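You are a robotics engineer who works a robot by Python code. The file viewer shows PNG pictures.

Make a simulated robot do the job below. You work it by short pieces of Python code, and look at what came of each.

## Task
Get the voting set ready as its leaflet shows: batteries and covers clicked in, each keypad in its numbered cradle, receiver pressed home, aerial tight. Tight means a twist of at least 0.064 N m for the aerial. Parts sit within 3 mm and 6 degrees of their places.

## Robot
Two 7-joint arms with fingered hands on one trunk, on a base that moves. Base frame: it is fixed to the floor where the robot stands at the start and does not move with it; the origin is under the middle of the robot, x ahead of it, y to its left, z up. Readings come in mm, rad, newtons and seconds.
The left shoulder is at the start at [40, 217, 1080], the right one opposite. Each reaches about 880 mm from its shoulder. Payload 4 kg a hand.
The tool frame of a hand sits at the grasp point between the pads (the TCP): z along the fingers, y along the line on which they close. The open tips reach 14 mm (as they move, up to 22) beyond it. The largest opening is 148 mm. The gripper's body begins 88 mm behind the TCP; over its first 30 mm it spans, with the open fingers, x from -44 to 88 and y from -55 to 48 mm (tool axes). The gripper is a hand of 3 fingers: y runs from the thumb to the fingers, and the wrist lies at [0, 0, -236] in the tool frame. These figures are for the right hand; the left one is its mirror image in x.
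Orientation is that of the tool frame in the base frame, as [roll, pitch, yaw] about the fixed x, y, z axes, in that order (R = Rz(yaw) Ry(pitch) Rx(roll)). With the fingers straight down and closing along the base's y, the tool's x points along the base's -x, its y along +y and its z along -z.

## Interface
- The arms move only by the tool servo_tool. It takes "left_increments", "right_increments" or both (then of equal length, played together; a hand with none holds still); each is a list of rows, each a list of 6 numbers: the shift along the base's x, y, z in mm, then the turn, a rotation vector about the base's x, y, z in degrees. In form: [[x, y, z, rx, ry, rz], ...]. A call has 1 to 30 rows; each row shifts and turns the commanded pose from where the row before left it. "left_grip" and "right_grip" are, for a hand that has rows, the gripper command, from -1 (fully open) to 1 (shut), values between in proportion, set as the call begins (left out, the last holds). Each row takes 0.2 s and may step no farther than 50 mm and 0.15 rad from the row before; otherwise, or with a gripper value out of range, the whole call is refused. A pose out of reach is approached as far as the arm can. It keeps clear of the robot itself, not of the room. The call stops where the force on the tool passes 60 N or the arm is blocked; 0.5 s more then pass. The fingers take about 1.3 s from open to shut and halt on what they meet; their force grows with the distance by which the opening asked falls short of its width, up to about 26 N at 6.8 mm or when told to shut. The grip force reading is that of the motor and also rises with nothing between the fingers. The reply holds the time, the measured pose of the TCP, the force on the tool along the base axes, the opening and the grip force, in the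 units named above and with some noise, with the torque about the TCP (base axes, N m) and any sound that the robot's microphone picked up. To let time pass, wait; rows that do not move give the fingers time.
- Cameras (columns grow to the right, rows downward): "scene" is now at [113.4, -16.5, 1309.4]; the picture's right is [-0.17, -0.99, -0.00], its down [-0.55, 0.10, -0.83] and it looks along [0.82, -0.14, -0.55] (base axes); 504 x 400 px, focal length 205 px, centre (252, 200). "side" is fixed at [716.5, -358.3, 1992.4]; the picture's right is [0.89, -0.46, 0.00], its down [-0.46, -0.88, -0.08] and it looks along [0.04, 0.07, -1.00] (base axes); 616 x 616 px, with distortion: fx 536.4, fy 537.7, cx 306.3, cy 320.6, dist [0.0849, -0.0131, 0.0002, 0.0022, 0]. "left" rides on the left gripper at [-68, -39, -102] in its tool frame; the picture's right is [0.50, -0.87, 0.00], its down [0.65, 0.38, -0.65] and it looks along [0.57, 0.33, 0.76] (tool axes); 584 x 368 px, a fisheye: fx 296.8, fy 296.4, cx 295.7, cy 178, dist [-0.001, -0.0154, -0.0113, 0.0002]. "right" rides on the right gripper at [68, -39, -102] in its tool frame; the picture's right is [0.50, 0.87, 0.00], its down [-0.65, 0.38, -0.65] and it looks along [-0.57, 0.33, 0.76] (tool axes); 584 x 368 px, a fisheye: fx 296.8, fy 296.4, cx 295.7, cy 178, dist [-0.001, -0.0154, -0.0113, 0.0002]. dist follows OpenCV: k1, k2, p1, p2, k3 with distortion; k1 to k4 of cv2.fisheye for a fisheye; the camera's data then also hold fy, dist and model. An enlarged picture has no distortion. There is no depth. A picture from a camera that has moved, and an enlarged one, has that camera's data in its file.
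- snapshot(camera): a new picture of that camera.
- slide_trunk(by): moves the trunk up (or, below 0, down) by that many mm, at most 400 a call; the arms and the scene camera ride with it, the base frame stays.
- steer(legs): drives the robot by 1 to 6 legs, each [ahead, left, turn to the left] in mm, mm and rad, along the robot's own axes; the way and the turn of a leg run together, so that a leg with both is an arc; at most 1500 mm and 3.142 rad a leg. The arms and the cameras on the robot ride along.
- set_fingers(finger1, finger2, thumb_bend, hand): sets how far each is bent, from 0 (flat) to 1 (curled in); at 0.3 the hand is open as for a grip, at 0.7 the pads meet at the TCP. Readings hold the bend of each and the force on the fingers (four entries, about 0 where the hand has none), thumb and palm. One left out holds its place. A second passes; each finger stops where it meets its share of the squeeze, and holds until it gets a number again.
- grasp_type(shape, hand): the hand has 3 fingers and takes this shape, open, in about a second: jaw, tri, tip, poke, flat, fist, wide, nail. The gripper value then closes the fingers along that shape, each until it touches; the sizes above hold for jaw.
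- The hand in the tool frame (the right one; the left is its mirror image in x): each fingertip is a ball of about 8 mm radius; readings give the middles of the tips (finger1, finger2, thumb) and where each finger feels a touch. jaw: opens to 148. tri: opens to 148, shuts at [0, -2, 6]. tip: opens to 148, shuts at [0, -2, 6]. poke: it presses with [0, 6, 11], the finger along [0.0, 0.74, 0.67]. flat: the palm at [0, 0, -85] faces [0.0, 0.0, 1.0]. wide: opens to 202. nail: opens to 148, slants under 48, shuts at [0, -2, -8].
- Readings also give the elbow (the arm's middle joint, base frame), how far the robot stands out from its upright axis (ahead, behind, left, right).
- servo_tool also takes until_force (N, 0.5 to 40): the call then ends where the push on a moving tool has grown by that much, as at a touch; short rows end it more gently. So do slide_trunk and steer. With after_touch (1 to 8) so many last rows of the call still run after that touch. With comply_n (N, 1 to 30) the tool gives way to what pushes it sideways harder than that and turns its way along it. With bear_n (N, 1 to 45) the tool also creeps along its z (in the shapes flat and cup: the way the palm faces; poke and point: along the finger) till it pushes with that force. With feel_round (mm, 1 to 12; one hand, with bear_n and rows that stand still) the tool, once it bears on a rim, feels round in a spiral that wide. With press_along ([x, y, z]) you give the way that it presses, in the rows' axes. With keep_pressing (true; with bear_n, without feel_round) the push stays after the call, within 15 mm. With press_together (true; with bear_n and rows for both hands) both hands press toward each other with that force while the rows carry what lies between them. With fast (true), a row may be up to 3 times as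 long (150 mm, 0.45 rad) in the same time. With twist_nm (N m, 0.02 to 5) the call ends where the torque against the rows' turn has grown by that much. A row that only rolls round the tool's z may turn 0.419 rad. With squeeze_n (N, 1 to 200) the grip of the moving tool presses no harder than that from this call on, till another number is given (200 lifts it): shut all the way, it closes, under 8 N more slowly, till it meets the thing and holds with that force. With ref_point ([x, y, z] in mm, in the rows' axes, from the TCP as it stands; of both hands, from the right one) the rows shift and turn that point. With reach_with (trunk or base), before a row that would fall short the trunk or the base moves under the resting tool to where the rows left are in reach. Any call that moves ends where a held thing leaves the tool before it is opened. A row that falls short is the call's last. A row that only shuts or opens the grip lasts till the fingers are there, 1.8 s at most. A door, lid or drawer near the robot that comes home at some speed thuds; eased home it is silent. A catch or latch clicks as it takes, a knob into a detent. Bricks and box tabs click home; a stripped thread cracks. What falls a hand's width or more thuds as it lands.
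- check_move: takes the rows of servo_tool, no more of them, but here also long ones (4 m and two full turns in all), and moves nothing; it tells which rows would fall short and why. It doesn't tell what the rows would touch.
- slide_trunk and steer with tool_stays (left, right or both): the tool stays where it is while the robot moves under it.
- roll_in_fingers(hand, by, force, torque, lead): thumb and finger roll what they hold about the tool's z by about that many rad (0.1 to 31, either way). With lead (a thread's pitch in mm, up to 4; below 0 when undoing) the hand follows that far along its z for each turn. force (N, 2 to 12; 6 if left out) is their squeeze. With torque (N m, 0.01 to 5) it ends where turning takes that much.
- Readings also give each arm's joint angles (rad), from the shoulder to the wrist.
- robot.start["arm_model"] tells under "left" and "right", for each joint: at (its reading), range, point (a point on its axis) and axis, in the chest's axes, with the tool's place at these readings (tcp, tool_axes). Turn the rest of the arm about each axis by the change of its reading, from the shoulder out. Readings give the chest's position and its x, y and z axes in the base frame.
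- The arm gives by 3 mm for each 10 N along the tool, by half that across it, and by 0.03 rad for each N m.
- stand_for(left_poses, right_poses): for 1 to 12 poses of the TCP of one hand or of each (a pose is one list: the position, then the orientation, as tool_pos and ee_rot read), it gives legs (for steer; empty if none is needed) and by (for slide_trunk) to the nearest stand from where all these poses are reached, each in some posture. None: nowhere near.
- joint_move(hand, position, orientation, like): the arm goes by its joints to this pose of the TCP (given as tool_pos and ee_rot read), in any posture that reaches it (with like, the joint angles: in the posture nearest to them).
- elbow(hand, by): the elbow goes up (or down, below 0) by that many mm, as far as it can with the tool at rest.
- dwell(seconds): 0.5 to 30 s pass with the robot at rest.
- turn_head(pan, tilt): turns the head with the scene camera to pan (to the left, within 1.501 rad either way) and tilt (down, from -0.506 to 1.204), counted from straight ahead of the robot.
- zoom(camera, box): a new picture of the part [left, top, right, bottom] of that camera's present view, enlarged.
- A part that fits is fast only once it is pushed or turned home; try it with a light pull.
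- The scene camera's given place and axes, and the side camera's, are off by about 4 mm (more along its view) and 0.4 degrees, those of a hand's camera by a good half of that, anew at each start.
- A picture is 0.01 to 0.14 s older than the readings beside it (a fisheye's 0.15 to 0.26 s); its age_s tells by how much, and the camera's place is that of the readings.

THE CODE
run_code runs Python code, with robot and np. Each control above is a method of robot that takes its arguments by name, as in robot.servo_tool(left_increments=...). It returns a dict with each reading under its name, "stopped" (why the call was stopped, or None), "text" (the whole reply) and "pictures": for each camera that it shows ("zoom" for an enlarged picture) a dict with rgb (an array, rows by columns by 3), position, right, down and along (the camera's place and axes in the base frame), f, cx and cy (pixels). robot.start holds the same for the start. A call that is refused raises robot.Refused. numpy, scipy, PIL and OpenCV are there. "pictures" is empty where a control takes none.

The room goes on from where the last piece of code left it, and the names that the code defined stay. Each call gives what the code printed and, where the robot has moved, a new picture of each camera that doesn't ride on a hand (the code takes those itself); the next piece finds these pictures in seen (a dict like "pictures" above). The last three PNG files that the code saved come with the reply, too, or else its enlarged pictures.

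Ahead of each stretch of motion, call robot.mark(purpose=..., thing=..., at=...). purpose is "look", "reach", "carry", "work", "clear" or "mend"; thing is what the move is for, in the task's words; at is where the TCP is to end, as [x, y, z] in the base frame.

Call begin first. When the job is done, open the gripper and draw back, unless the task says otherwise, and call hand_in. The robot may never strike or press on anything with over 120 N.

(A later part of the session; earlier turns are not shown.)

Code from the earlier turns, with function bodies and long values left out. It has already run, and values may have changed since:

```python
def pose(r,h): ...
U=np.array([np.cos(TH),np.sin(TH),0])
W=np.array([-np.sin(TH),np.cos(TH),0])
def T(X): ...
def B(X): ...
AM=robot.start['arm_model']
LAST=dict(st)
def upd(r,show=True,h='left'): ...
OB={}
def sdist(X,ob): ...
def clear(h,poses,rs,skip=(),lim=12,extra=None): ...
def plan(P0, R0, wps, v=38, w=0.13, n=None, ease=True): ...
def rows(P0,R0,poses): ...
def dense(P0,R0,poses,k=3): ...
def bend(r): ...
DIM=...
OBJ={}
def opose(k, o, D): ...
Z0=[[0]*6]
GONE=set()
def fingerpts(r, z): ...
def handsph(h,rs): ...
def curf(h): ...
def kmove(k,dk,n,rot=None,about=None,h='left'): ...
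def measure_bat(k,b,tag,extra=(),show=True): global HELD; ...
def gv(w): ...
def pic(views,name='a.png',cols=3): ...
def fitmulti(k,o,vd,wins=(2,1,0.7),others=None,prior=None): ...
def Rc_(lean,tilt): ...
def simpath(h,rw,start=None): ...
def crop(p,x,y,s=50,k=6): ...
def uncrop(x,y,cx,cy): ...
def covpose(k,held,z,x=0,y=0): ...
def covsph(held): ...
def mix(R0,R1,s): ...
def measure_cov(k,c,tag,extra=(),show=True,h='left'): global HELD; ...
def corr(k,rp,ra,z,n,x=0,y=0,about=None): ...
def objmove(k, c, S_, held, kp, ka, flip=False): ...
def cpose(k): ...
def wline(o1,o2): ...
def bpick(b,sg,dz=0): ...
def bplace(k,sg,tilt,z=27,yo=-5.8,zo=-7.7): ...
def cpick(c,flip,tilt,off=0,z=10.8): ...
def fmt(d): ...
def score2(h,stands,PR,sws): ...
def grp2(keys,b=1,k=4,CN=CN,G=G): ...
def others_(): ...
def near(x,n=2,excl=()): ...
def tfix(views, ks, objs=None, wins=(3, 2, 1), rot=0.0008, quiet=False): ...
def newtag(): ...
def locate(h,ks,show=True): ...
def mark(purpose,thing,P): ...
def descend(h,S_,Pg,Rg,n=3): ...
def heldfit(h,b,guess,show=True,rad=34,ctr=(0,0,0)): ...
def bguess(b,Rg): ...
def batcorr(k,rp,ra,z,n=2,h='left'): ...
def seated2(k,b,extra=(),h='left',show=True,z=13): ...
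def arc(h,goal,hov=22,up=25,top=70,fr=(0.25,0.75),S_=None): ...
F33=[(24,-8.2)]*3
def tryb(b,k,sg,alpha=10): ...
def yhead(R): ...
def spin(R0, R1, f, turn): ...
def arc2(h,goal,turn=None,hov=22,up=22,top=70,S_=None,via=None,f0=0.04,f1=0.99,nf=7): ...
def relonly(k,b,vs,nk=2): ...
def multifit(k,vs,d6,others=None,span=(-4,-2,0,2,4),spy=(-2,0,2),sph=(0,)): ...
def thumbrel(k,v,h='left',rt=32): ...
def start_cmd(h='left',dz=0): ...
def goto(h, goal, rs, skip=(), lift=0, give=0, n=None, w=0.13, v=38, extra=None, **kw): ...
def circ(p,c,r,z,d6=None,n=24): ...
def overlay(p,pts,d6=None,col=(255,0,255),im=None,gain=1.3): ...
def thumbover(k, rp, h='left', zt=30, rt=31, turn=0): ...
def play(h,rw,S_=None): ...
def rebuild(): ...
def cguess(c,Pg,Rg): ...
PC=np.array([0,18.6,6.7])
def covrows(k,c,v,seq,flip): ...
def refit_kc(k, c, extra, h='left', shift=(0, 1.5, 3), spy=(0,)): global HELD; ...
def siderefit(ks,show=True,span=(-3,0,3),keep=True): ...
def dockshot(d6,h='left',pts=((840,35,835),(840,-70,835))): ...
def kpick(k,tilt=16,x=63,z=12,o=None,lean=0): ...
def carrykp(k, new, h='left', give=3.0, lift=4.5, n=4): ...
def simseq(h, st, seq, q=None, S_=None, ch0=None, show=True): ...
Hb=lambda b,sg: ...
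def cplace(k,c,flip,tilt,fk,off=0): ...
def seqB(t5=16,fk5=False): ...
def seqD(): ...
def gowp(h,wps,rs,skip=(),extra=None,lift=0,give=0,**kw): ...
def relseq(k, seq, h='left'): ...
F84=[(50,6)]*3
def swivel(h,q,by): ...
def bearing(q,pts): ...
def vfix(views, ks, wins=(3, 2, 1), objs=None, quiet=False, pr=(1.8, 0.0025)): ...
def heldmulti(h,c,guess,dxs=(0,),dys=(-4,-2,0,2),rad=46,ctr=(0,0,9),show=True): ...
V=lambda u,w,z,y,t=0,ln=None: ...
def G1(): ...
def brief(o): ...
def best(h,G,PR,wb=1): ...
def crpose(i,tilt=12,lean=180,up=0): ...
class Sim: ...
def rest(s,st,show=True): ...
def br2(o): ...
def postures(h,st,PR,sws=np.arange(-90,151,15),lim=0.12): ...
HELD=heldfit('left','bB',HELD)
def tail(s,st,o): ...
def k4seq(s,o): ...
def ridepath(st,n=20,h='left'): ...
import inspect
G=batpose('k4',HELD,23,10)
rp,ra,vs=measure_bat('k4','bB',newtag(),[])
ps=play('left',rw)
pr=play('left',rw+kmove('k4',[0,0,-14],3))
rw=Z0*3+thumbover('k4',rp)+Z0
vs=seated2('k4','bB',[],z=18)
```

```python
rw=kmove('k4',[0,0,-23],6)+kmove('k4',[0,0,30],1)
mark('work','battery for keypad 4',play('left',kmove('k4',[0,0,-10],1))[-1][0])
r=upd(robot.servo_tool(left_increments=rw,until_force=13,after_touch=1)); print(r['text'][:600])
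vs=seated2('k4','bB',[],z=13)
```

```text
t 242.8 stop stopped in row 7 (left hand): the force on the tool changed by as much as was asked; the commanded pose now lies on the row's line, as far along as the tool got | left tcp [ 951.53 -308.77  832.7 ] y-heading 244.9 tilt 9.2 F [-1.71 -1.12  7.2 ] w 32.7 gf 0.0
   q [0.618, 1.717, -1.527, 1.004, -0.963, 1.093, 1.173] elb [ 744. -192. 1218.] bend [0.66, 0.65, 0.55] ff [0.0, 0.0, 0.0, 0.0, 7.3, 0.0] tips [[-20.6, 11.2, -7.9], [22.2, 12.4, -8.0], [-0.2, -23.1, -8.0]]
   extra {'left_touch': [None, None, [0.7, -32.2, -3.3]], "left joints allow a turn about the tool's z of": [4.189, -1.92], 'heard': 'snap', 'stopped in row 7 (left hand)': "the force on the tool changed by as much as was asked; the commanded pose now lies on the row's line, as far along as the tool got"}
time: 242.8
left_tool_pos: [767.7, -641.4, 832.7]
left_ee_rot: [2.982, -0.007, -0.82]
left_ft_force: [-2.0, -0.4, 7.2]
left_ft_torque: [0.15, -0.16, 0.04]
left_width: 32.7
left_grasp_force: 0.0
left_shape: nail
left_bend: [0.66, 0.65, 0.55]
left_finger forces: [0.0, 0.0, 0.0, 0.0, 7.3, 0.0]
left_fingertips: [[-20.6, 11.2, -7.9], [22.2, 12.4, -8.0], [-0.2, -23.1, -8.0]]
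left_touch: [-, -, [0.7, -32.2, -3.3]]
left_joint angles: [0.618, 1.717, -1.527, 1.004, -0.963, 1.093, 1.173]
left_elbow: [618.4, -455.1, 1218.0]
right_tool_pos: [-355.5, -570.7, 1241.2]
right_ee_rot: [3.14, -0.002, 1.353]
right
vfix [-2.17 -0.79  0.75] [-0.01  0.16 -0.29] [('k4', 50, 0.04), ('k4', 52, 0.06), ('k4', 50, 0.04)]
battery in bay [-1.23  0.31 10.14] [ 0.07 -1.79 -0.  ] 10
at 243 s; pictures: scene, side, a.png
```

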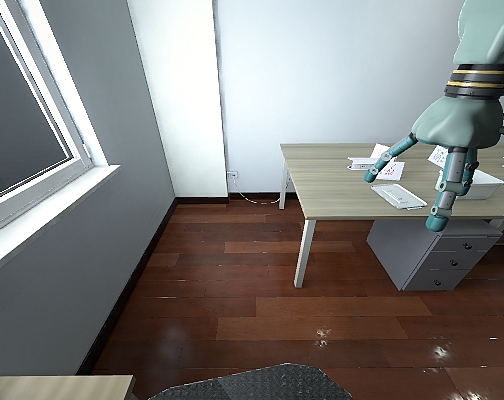

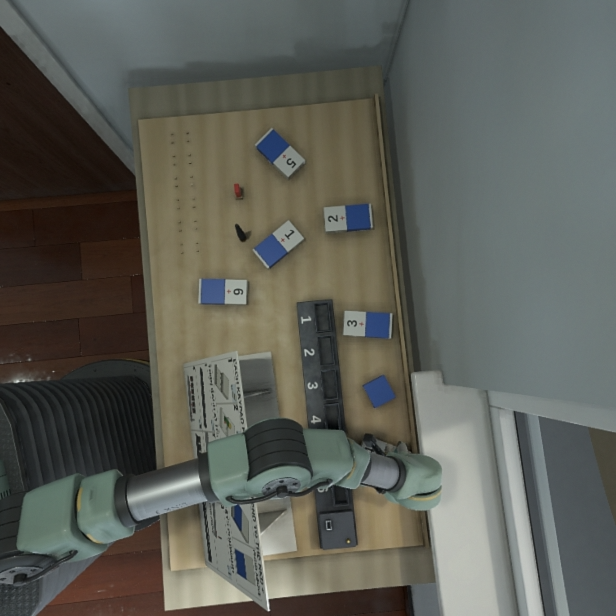

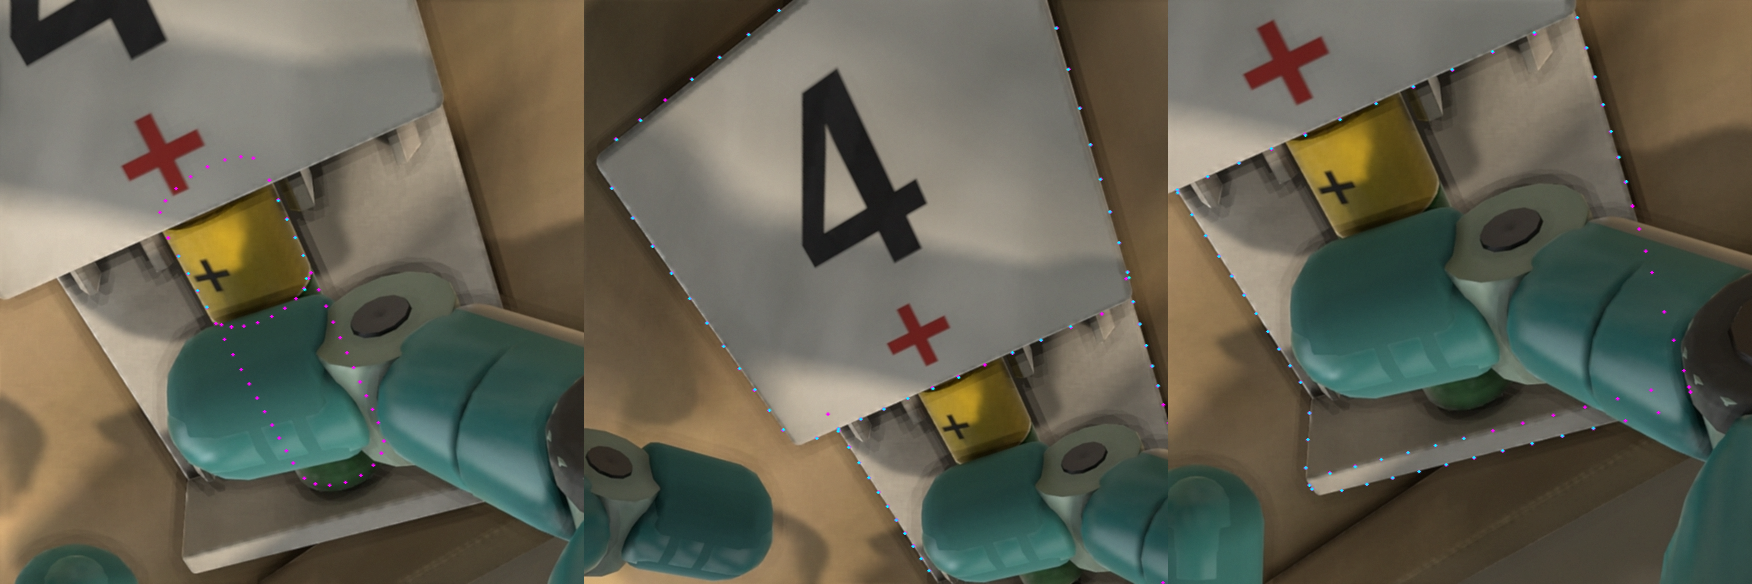

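```python
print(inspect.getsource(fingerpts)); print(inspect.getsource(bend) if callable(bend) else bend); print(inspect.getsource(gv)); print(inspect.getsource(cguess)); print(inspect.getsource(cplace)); print(PC)
print({k:(v[0].round(1),v[1].round(1)) for k,v in OB.items() if k in('sill','rail','dock','wall','leaf') or k.startswith('dock')}); print(list(OB))
for tilt in (18,22,26,30,35):
    for rt in (20,25,32,40):
        Gp=cpick('cF',1,tilt,0,11.8); rsO=[(45,6),(45,6),(rt,6)]; rsC=[(40.4,6),(40.4,6),(rt,6)]
        Po,Ro=opose('cF',OBJ['cF'],DIM); H=(Gp[1].T@(Po-Gp[0]),Gp[1].T@Ro)
        Gs=objmove('k4','cF',None,H,(2.5,0,5.3),(0,0,0),True); Gh=objmove('k4','cF',None,H,(-3,0,22),(0,4.5,0),True)
        print(tilt,rt,'pick',fmt(clear('left',[Gp],rsO,lim=9)),'seat',fmt(clear('left',[Gs,Gh],rsC,lim=9,skip=('k4p','k4f'))))
```

```text
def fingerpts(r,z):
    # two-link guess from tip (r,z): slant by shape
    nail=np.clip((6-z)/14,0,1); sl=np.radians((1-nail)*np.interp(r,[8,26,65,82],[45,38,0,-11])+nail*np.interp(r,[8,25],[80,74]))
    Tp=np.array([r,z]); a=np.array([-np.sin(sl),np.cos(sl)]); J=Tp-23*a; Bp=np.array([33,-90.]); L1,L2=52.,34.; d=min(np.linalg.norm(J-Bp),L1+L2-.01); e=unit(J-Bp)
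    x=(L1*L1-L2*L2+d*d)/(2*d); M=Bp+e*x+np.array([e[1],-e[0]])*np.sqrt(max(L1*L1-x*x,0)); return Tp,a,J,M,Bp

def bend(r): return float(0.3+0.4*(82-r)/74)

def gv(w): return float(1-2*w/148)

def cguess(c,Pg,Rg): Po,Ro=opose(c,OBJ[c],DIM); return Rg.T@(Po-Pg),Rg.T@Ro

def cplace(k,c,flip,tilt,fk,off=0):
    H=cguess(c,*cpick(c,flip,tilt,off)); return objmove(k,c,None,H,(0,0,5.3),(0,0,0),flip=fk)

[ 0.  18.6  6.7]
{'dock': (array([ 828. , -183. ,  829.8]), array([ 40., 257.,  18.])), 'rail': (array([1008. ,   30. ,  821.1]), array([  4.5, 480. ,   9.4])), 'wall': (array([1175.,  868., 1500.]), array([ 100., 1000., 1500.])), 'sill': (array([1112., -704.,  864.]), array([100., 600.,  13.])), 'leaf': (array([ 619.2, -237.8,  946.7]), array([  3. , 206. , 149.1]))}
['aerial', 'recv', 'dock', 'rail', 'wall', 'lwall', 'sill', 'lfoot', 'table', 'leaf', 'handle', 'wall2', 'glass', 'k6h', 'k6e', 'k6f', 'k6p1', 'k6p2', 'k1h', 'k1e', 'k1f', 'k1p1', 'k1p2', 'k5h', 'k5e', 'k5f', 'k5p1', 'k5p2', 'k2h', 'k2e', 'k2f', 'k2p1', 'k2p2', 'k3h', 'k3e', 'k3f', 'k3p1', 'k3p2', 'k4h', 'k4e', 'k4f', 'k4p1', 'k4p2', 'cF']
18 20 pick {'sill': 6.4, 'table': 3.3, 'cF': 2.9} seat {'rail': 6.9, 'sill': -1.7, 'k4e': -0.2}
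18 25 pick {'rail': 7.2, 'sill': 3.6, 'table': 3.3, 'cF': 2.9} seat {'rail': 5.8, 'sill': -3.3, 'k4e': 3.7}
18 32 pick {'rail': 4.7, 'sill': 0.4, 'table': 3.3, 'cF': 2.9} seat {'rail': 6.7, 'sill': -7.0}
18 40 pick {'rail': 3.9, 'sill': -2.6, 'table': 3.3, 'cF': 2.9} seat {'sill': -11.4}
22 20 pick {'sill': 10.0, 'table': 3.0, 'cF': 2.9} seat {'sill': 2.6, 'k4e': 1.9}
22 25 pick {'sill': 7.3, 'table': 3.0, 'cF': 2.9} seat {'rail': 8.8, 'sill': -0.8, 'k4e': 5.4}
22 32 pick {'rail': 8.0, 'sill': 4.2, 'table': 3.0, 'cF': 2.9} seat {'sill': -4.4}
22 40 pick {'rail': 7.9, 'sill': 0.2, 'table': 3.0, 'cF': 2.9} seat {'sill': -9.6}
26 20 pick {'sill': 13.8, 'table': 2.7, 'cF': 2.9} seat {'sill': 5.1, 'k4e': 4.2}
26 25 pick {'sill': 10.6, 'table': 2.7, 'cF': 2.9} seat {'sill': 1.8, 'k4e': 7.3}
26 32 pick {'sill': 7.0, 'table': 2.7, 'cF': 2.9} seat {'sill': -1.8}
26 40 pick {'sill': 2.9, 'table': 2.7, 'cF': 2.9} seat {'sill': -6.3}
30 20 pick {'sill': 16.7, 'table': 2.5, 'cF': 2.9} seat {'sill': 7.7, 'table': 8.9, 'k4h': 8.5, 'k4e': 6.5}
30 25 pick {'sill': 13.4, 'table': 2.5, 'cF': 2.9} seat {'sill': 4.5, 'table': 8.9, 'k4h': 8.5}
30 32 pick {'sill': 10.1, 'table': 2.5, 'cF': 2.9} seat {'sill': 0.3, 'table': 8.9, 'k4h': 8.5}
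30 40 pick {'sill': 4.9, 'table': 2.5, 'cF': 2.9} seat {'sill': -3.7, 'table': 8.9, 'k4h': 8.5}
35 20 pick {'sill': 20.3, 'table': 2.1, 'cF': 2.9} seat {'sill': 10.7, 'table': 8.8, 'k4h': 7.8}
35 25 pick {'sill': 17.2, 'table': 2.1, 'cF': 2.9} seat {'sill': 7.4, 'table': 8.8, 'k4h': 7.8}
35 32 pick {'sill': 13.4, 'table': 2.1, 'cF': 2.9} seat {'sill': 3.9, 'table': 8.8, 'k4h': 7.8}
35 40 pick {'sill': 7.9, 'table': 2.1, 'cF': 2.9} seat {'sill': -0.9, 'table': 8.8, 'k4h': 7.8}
at 243 s; pictures: none, as the robot has not moved
```

```python
h='left'; P0,R0=pose(LAST,h)
Gp=cpick('cF',1,32,0,11.8); print(T(Gp[0]))
Hov=(Gp[0]+[0,0,27]-U*12,Gp[1])
wps=[(P0+[0,0,34]-U*22+W*8,mix(R0,Gp[1],0.08)),(B([925,-225,885]),mix(R0,Gp[1],0.55)),(Hov[0]+[0,0,8]-W*8,mix(R0,Gp[1],0.97)),Hov]
rw=gowp(h,wps,F84,lift=14,give=4)
print(np.array(rw).round(1))
rw_=[list(rw[0])]+rw[1:]; rw_[0][2]-=4
ps=play(h,rw_)
for i,rr in enumerate([35,46,50,50]):
    zz=np.interp(rr,[24,30,50],[-8,-6,6]); print(i,fmt(clear(h,[ps[i]],[(rr,zz)]*3,lim=14)))
rsO=[(44.5,6),(44.5,6),(20,6)]
print('hov',fmt(clear(h,[Hov],F84,lim=14)),fmt(clear(h,[Hov],rsO,lim=14)),'pick',fmt(clear(h,[Gp],rsO,lim=14)))
S=handsph(h,rsO)[20:29]; X=T(Gp[0]+S[:,:3]@Gp[1].T) if False else np.array([T(Gp[0]+Gp[1]@s_[:3]) for s_ in S]); print((sdist(X[None],OB['cF'])-S[:,3]).round(1))
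Po,Ro=opose('cF',OBJ['cF'],DIM); H=(Gp[1].T@(Po-Gp[0]),Gp[1].T@Ro); Gs=objmove('k4','cF',None,H,(2.5,0,5.3),(0,0,0),True)
simpath(h,rw_+rows(*Hov,plan(*Hov,[Gp,(Gp[0]+[0,0,40],Gp[1]),(Gs[0]+[0,0,40],Gs[1]),Gs])))
```

```text
[ 961.79 -132.44  839.11]
11 rows; clear {'dock': (10.6, 4, 0), 'sill': (14.5, 29, 20), 'k4h': (11.1, 2, 20), 'k4p1': (10.8, 0, 20)}
  chk: every row is in reach
  sim: q end [ 0.47  2.04 -1.78  1.71 -2.43  0.48  2.18] max err 0.0 elbow end [ 710. -137. 1317.] w range -183.0 -137.0 zmin 1226.0 leaf 125
[[  0.    0.   18.    0.    0.    0. ]
 [-11.6   7.9  12.    0.6  -1.6  -1.7]
 [ -5.3  16.8  12.2   1.6  -3.9  -4.1]
 [  4.3  18.6   7.1   1.9  -4.8  -5.1]
 [  7.3  18.7   4.7   1.9  -4.8  -5.1]
 [  8.9  19.1   2.2   1.9  -4.8  -5.1]
 [ 11.3  19.5  -0.2   1.9  -4.8  -5.1]
 [ 17.4  19.6  -1.9   1.9  -4.8  -5.1]
 [ 18.3  20.4  -4.    1.9  -4.8  -5.1]
 [ 10.1  15.3  -4.3   1.4  -3.4  -3.5]
 [  3.4   8.3  -8.3   0.5  -1.4  -1.4]]
0 {'sill': 15.3}
1 {'sill': 32.0, 'k4h': 12.9}
2 {'dock': 11.2}
3 {}
hov {'sill': 14.5} {'sill': 32.2, 'cF': 13.6} pick {'sill': 18.1, 'table': 2.5, 'cF': 2.5}
[[ 9.3 11.  15.9 20.8 29.6 46.3 60.  72.3 82.7]]
  sim: q end [ 0.57  1.92 -1.7   1.59 -2.66  0.17  1.8 ] max err 0.0 elbow end [ 726. -147. 1275.] w range -184.0 -135.0 zmin 1223.0 leaf 122
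at 243 s; pictures: scene, side
```

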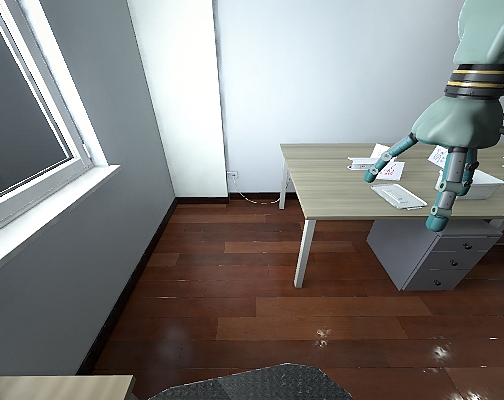

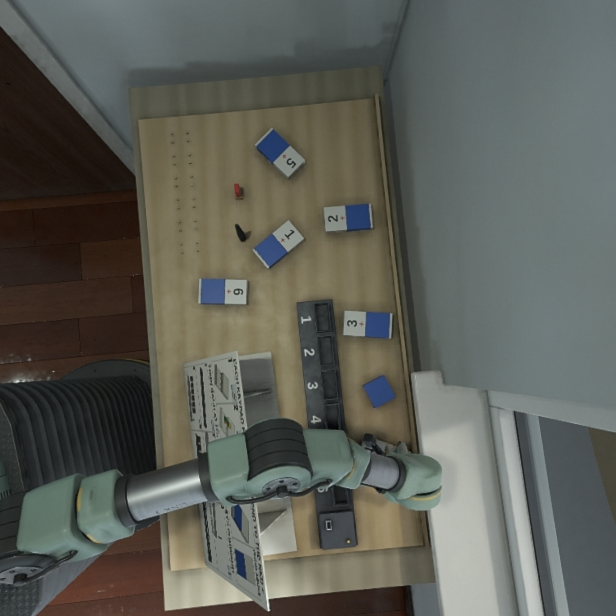

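```python
print(AM['left']['range'])
wps=[(P0+[0,0,40]-U*18+W*8,mix(R0,Gp[1],0.08)),(B([930,-225,885]),mix(R0,Gp[1],0.55)),(Hov[0]+[0,0,8]-W*8,mix(R0,Gp[1],0.97)),Hov]
rw=gowp(h,wps,F84,lift=15,give=4)
mark('reach','cover for keypad 4',Gp[0])
r=upd(robot.servo_tool(left_increments=rw,left_grip=gv(82),squeeze_n=15))
r=upd(robot.set_fingers(finger1=.515,finger2=.515,thumb_bend=.63,hand='left'))
S_=locate('left',['cF']); print(T(S_[0]),OBJ['cF'])
```

```text
[[-1.15192, 2.96706], [-0.40143, 2.56563], [-2.56563, 2.56563], [0.03491, 2.51327], [-2.86234, 2.86234], [-2.86234, 2.86234], [-3.00197, 3.00197]]
11 rows; clear {'sill': (14.5, 29, 20)}
  chk: every row is in reach
  sim: q end [ 0.48  2.04 -1.78  1.71 -2.43  0.49  2.17] max err 0.0 elbow end [ 709. -136. 1317.] w range -183.0 -136.0 zmin 1226.0 leaf 125
t 245.9 stop None | left tcp [ 950.01 -132.31  868.  ] y-heading 201.7 tilt 31.7 F [-0.08  1.26 -0.1 ] w 82.1 gf 0.1
   q [0.483, 2.039, -1.794, 1.7, -2.424, 0.468, 2.169] elb [ 706. -139. 1316.] bend [0.48, 0.48, 0.47] ff [0.0, 0.0, 0.1, 0.1, 0.0, 0.0] tips [[-42.2, 25.4, 6.3], [42.0, 25.0, 6.1], [0.5, -49.1, 5.8]]
   extra {"left joints allow a turn about the tool's z of": [5.934, -2.269]}
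t 247.8 stop None | left tcp [ 950.6 -131.1  867.8] y-heading 201.6 tilt 31.7 F [-0.09 -0.58  0.1 ] w 42.2 gf 0.1
   q [0.487, 2.04, -1.798, 1.7, -2.424, 0.466, 2.169] elb [ 706. -139. 1316.] bend [0.51, 0.51, 0.62] ff [0.1, 0.1, 0.0, 0.0, 0.1, 0.1] tips [[-36.3, 21.9, 6.0], [37.3, 22.8, 5.9], [0.2, -20.4, 6.0]]
   extra {'left_mean force': [0.18, -0.21, -0.06], 'right_mean force': [0.07, 0.1, -0.02]}
tfix [-0.43  0.82  1.26] [ 0.    0.   -0.01] [('cF', 46, 0.05)]
[ 950.54 -132.3   867.01] [ 950.44 -136.98   21.81]
at 248 s; pictures: scene, side, a.png
```

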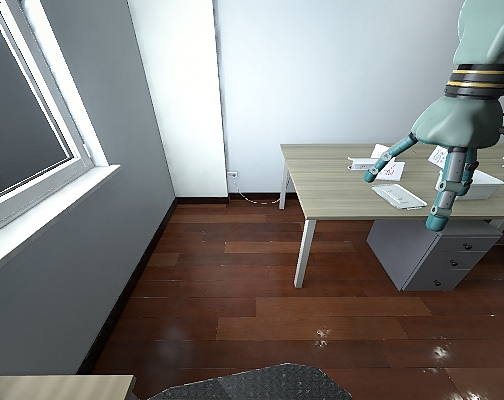

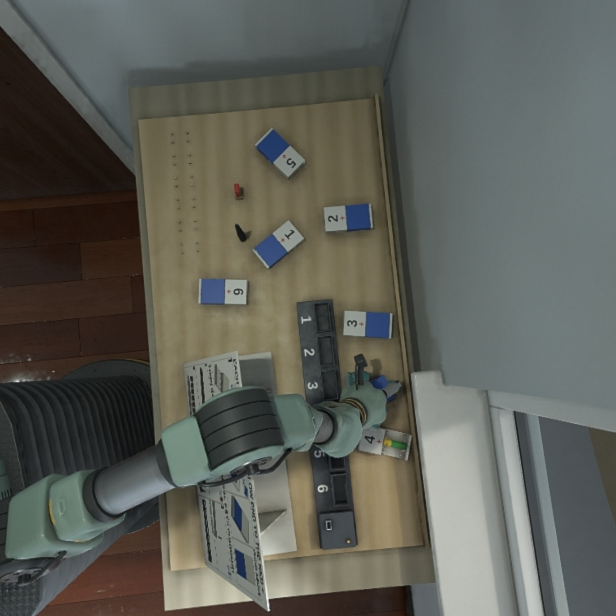

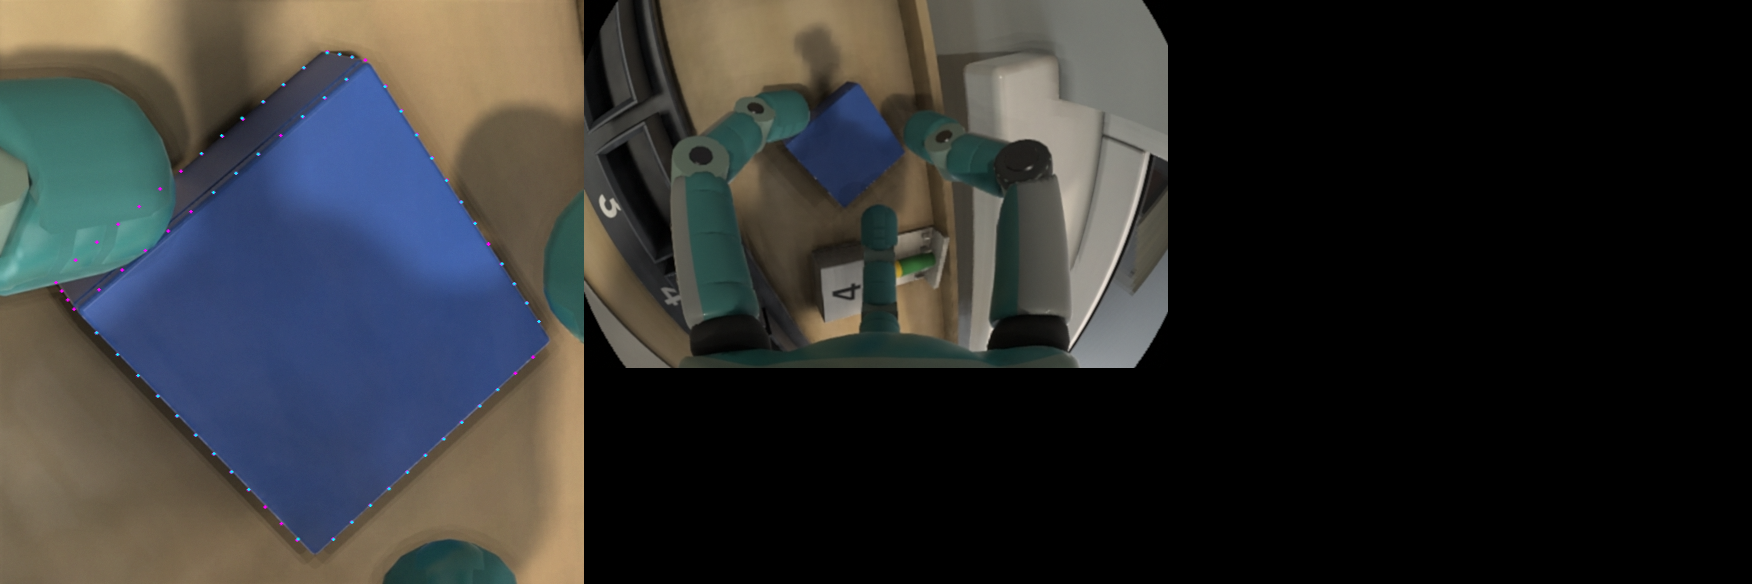

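```python
Gp=cpick('cF',1,32,0,11.8); rw=descend(h,S_,*Gp); print(np.array(rw).round(1)); print(fmt(clear(h,dense(*S_,play(h,rw,S_)),curf(h),lim=10)))
r=upd(robot.servo_tool(left_increments=rw,until_force=4))
S_=locate('left',['cF']); print(T(S_[0]),T(Gp[0]), cguess('cF',*S_)[0], cguess('cF',*Gp)[0])
```

```text
[[  7.5  -3.1 -12.6  -0.   -0.2   0. ]
 [  2.9  -1.2 -10.3  -0.   -0.1   0. ]
 [  0.    0.   -5.    0.    0.    0. ]]
{'sill': 17.9, 'table': 2.8, 'cF': 0.8}
t 249.5 stop None | left tcp [ 959.46 -131.42  840.8 ] y-heading 201.6 tilt 31.7 F [ 0.17  0.93 -0.4 ] w 42.2 gf 0.2
   q [0.531, 1.965, -1.852, 1.62, -2.438, 0.452, 2.192] elb [ 719. -138. 1291.] bend [0.51, 0.51, 0.62] ff [0.0, 0.0, 0.0, 0.0, 0.0, 0.1] tips [[-36.3, 21.9, 6.0], [37.3, 22.8, 5.9], [0.2, -20.4, 6.0]]
   extra {"left joints allow a turn about the tool's z of": [5.934, -2.094]}
tfix [0.6  0.64 0.03] [-0.  0. -0.] [('cF', 55, 0.08)]
[ 960.33 -132.53  841.69] [ 961.79 -132.44  839.11] [ 0.55 24.95 19.76] [ 0.   24.85 16.71]
at 250 s; pictures: scene, side, a.png
```

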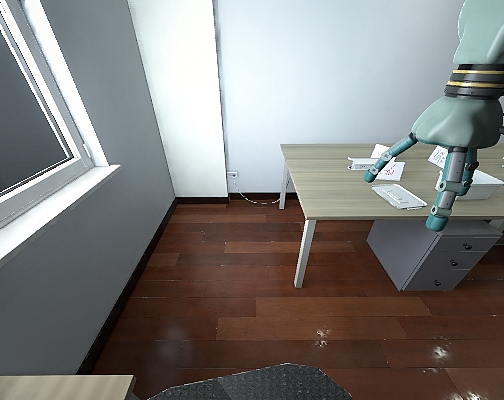

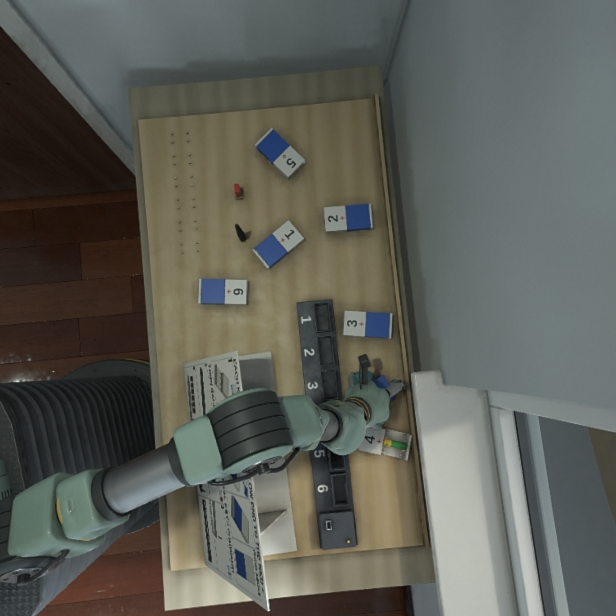

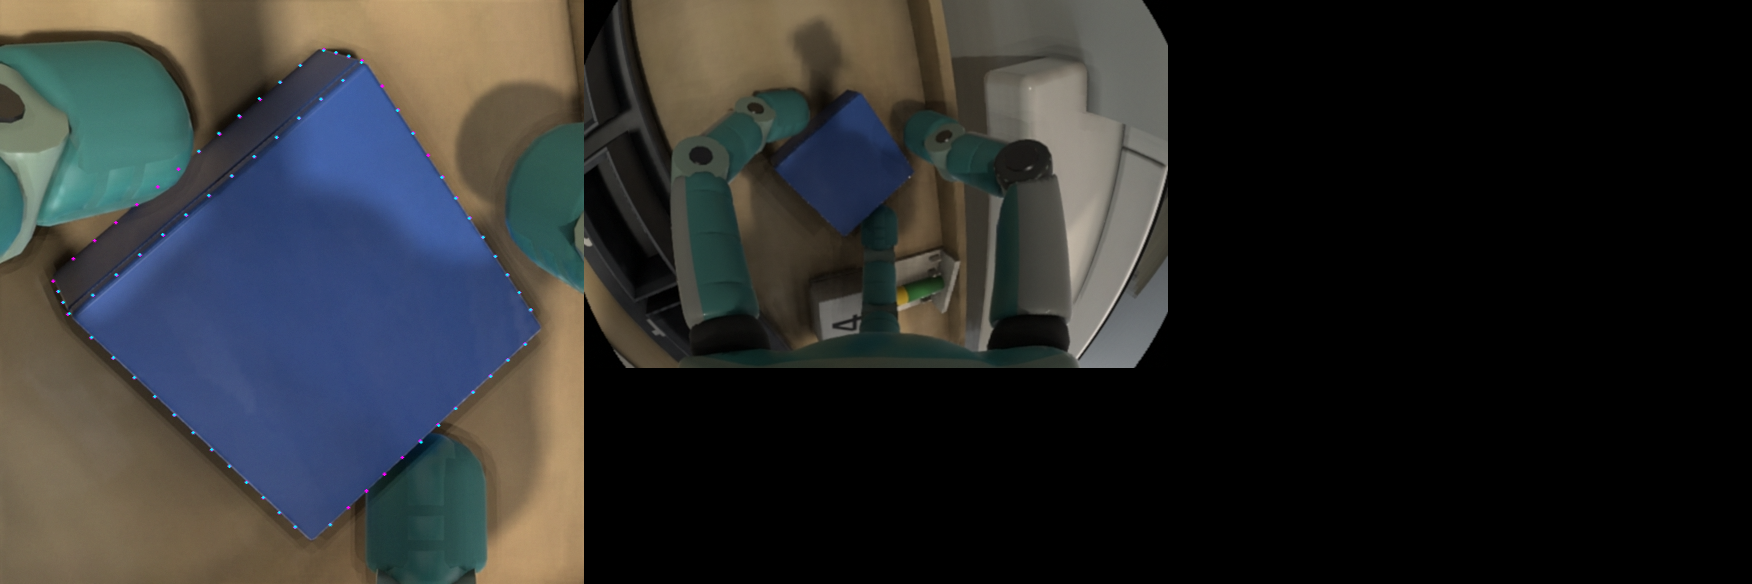

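```python
d_=Gp[0]-S_[0]; rw=[[float(x) for x in np.r_[d_,0,0,0]]]; print(rw)
r=upd(robot.servo_tool(left_increments=rw,until_force=4))
r=upd(robot.set_fingers(finger1=.575,finger2=.575,hand='left'))
HELD=heldmulti(h,'cF',cguess('cF',*Gp)); print(HELD[1].round(3))
```

```text
[[1.3827490569109386, -0.4593308815271371, -2.585660037227399, 0.0, 0.0, 0.0]]
t 250.2 stop None | left tcp [ 961.68 -131.6   839.1 ] y-heading 201.6 tilt 31.7 F [-0.7  -0.39  1.1 ] w 42.1 gf 0.4
   q [0.532, 1.957, -1.857, 1.606, -2.431, 0.445, 2.19] elb [ 719. -146. 1287.] bend [0.51, 0.51, 0.62] ff [0.6, 0.0, 0.1, 0.1, 0.1, 0.0] tips [[-36.3, 21.9, 6.0], [37.3, 22.8, 5.9], [0.2, -20.4, 6.0]]
   extra {'left_touch': [[-35.4, 25.5, 14.6], None, None], "left joints allow a turn about the tool's z of": [5.934, -2.094]}
t 251.2 stop None | left tcp [ 961.63 -131.73  838.8 ] y-heading 201.6 tilt 31.7 F [-0.39  0.17 -0.6 ] w 34.7 gf 3.8
   q [0.532, 1.957, -1.857, 1.606, -2.433, 0.445, 2.192] elb [ 720. -143. 1288.] bend [0.55, 0.53, 0.62] ff [3.6, 3.6, 0.0, 0.1, 0.0, 0.0] tips [[-31.7, 18.3, 6.0], [33.6, 18.0, 6.9], [0.2, -20.4, 6.0]]
   extra {'left_mean force': [0.13, -0.29, 0.03], 'left_touch': [[-25.8, 17.3, 6.5], [27.2, 18.0, 6.8], None], 'right_mean force': [-0.34, 0.0, 0.02]}
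held [ 0.25 21.61 16.51] [ 0.   -0.85  0.53] n 36 [ 953.63 -135.89  813.12   21.47    0.07    1.17]
[[ 0.   -1.    0.02]
 [-0.85 -0.01 -0.53]
 [ 0.53 -0.01 -0.85]]
at 251 s; pictures: scene, side, a.png
```

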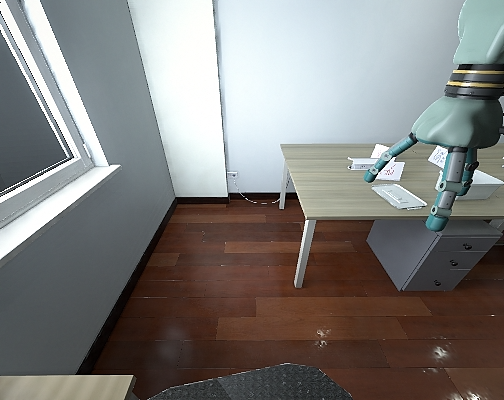

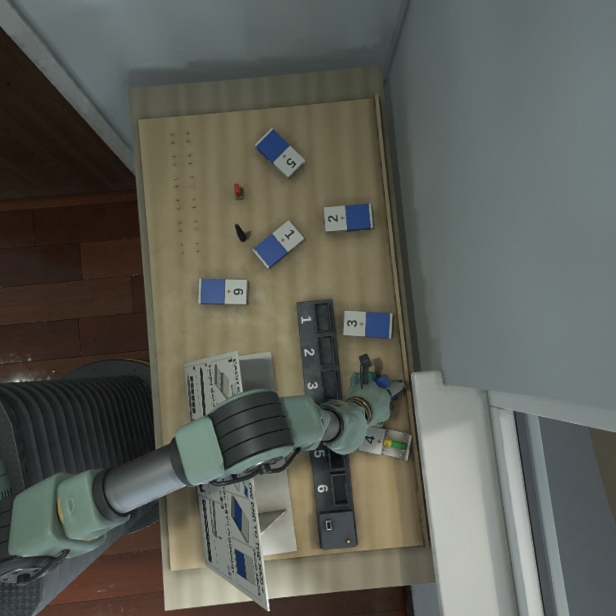

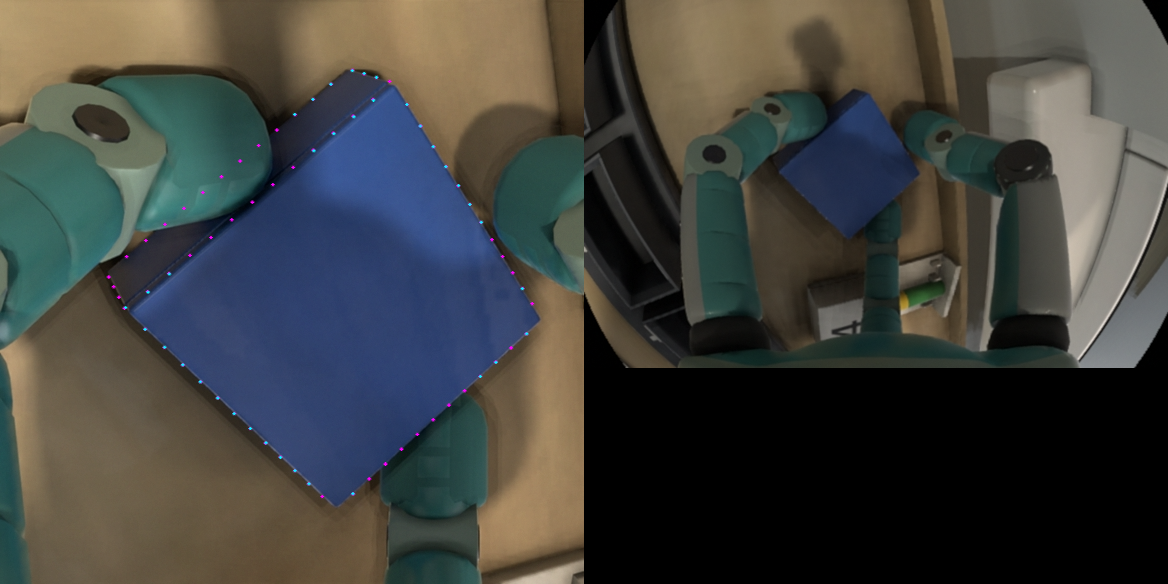

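```python
r=upd(robot.set_fingers(finger1=.58,finger2=.58,hand='left'))
HELD=heldmulti(h,'cF',HELD,dys=(-1.5,0)); print(HELD[1].round(3))
```

```text
t 252.1 stop None | left tcp [ 961.72 -131.69  838.8 ] y-heading 201.6 tilt 31.7 F [ 0.07 -0.19  0.9 ] w 36.1 gf 7.5
   q [0.532, 1.957, -1.857, 1.606, -2.433, 0.445, 2.192] elb [ 720. -143. 1288.] bend [0.55, 0.54, 0.62] ff [7.0, 7.0, 0.0, 0.0, 0.1, 0.0] tips [[-30.2, 21.1, 6.4], [34.6, 15.9, 6.6], [0.2, -20.4, 6.0]]
   extra {'left_mean force': [-0.14, 0.21, -0.03], 'left_touch': [[-24.9, 20.2, 6.7], [29.3, 16.2, 7.6], None], 'right_mean force': [0.05, -0.07, 0.22]}
held [ 1.68 22.14 16.69] [-0.06 -0.85  0.53] n 38 [ 953.94 -137.29  812.68   25.35    0.09   -1.  ]
[[-0.06 -1.   -0.02]
 [-0.85  0.06 -0.53]
 [ 0.53 -0.02 -0.85]]
at 252 s; pictures: scene, side, a.png
```

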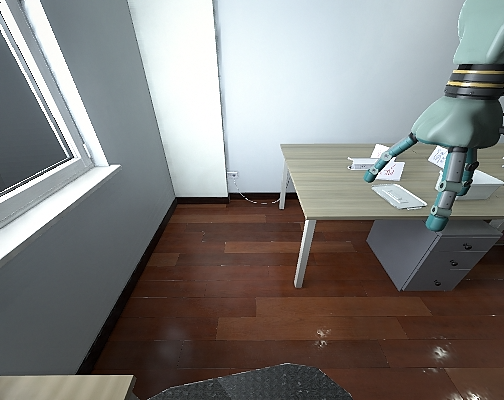

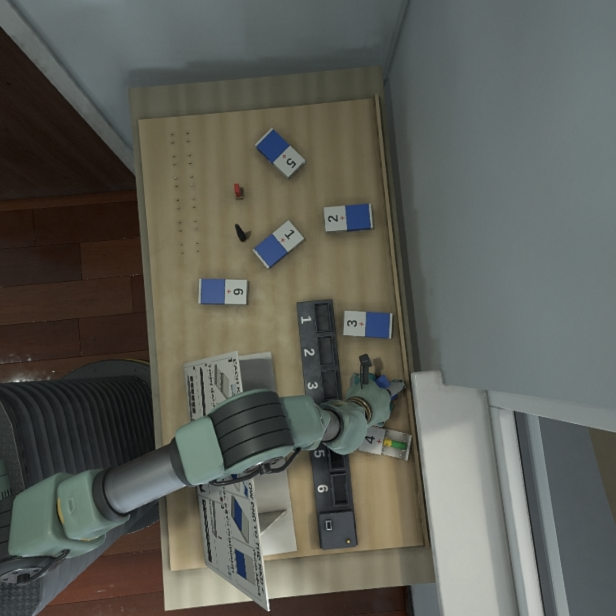

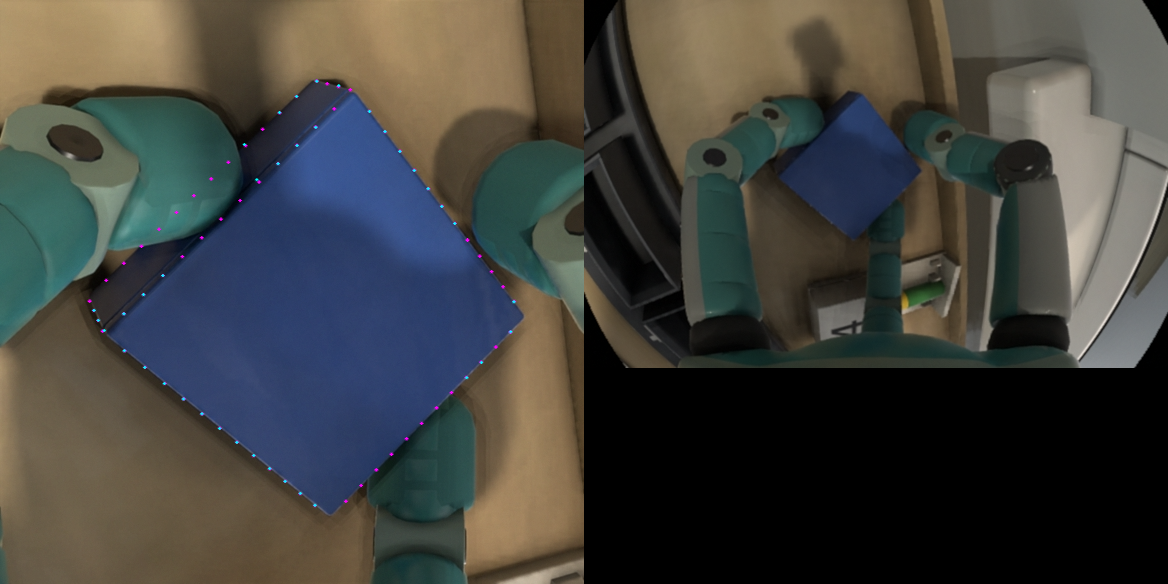

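```python
GONE.add('cF'); rebuild()
G=objmove('k4','cF',None,HELD,(-3,0,28),(0,4.3,0),True); P0,R0=pose(LAST,h); print(T(G[0]),yhead(G[1]))
wps=[(P0+[0,0,26]-U*6-W*8,mix(R0,G[1],0.08)),(B([958,-205,880]),mix(R0,G[1],0.55)),(G[0]+[0,0,9]+W*6-U*3,mix(R0,G[1],0.97)),G]
rw=gowp(h,wps,curf(h),extra=covsph(HELD),lift=7)
for x,z,pt in [(-3,28,4.3),(-3,21.9,4.5),(2.5,16,2),(2.5,13.6,0),(0,5.3,0),(2.5,5.3,0)]:
    print(x,z,fmt(clear(h,[objmove('k4','cF',None,HELD,(x,0,z),(0,pt,0),True)],curf(h),lim=14)))
```

```text
[ 972.99 -286.48  866.33] 149.51314290027622
10 rows; clear {'sill': (11.3, 26, 21), 'k4h': (8.6, 26, 36), 'k4e': (8.2, 26, 42)}
  chk: every row is in reach
  sim: q end [ 0.76  1.99 -1.79  1.66 -2.76  0.23  1.71] max err 0.0 elbow end [ 716. -116. 1278.] w range -140.0 -104.0 zmin 1278.0 leaf 118
-3 28 {'sill': 11.3}
-3 21.9 {'sill': 11.2, 'k4h': 12.9}
2.5 16 {'sill': 14.0, 'k4h': 6.3, 'k4f': 13.2, 'k4p1': 8.4}
2.5 13.6 {'sill': 11.6, 'k4h': 5.8, 'k4f': 11.0, 'k4p1': 7.0}
0 5.3 {'sill': 9.2, 'table': 6.9, 'k4h': 4.8, 'k4e': 6.3, 'k4f': 3.1, 'k4p1': 4.5, 'k4p2': 13.1}
2.5 5.3 {'sill': 11.4, 'table': 6.9, 'k4h': 2.9, 'k4e': 6.3, 'k4f': 3.1, 'k4p1': 2.9}
at 252 s; pictures: scene, side
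```

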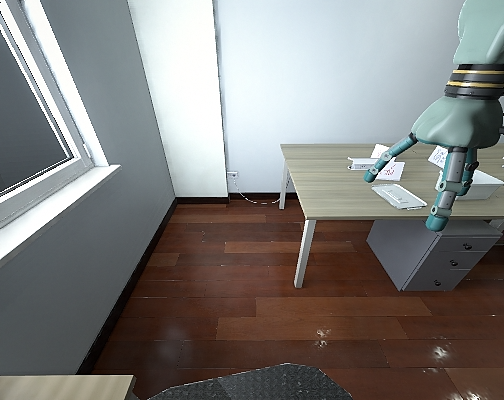

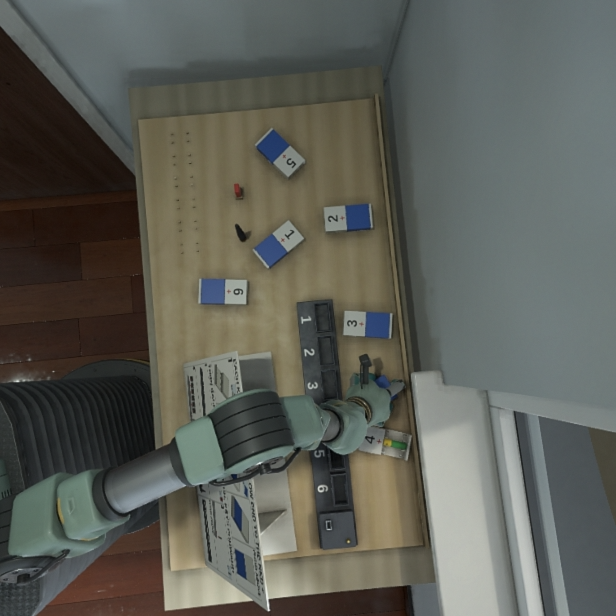

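```python
seq=[objmove('k4','cF',None,HELD,(x,0,z),(0,pt,0),True) for x,z,pt in [(-3,21.9,4.5),(2.5,16,2),(2.5,13.6,0),(0,5.3,0)]]
rw2=rw+rows(*G,seq); print(robot.check_move(left_increments=rw2)['text'][:300]); simpath(h,rw2)
for o in [(962.8,-282.1,154.1),(963,-282,165),(964,-282,175),(965,-282,180),(963,-275,185)]:
    print(o,[ (t_,fmt(clear(h,[kpick('k4',t_,o=o)],[(44,6),(44,6),(65,6)],skip=('k4','table'),lim=15))) for t_ in (10,16)])
print('k3',[ (t_,fmt(clear(h,[kpick('k3',t_)],[(44,6),(44,6),(65,6)],skip=('k3','table'),lim=15))) for t_ in (10,16)])
```

```text
every row is in reach
left fingertips at the last pose, as now bent (base frame): [[811.0, -599.0, 826.0], [763.0, -642.0, 827.0], [809.0, -645.0, 848.0]]
  sim: q end [ 0.56  1.92 -1.7   1.58 -2.74  0.13  1.83] max err 0.0 elbow end [ 728. -147. 1275.] w range -147.0 -104.0 zmin 1270.0 leaf 118
(962.8, -282.1, 154.1) [(10, {'dock': -1.9, 'sill': 23.3}), (16, {'dock': -3.8, 'sill': 24.5})]
(963, -282, 165) [(10, {'dock': 1.4, 'sill': 21.9}), (16, {'dock': -0.6, 'sill': 23.3})]
(964, -282, 175) [(10, {'dock': 7.1, 'rail': 14.1, 'sill': 20.4}), (16, {'dock': 3.2, 'sill': 21.8})]
(965, -282, 180) [(10, {'dock': 11.0, 'rail': 13.1, 'sill': 19.3}), (16, {'dock': 6.9, 'sill': 20.7})]
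(963, -275, 185) [(10, {'dock': 6.4, 'rail': 15.0, 'sill': 21.4}), (16, {'dock': 2.6, 'sill': 22.8})]
k3 [(10, {'dock': 2.7}), (16, {'dock': 0.5})]
at 252 s; pictures: scene, side
```

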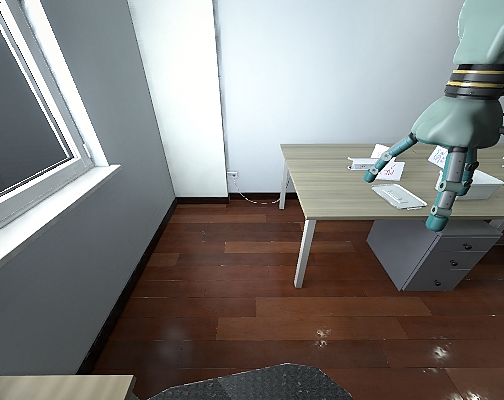

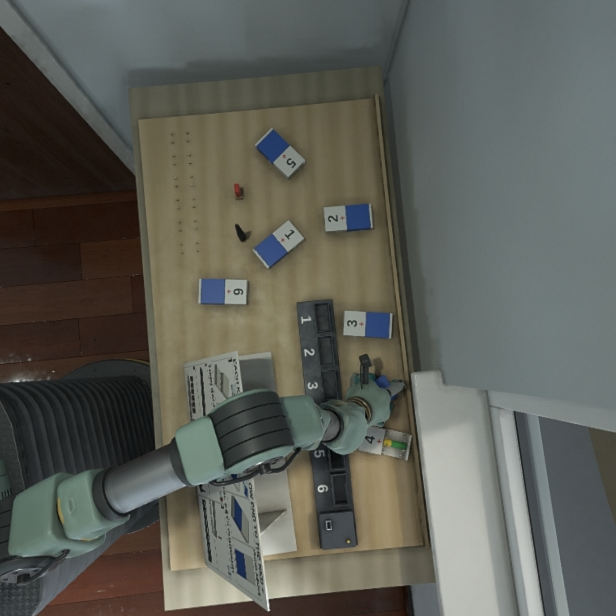

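```python
mark('carry','cover for keypad 4',G[0])
r=upd(robot.servo_tool(left_increments=rw))
rp,ra,vs=measure_cov('k4','cF',newtag(),[])
```

```text
t 254.6 stop None | left tcp [ 973.72 -285.41  865.3 ] y-heading 149.4 tilt 36.4 F [0.33 0.24 0.1 ] w 36.5 gf 7.4
   q [0.89, 1.998, -1.859, 1.642, -2.587, 0.248, 1.477] elb [ 707. -106. 1266.] bend [0.55, 0.54, 0.62] ff [7.1, 7.0, 0.0, 0.0, 0.0, 0.1] tips [[-30.2, 21.1, 6.4], [34.6, 15.9, 6.6], [0.2, -20.4, 6.0]]
   extra {'left_touch': [[-25.4, 20.5, 6.9], [27.9, 16.2, 7.8], None], "left joints allow a turn about the tool's z of": [4.712, -3.316]}
vfix [-1.2  -0.01  0.38] [ 0.01  0.03 -0.04] [('k4', 10, 0.15), ('k4', 11, 0.18)]
held [ 2.3  22.64 17.06] n 41 rel [-2.6  -0.85 25.69] [-178.94   -4.37   -0.56]
at 255 s; pictures: scene, side, a.png
```

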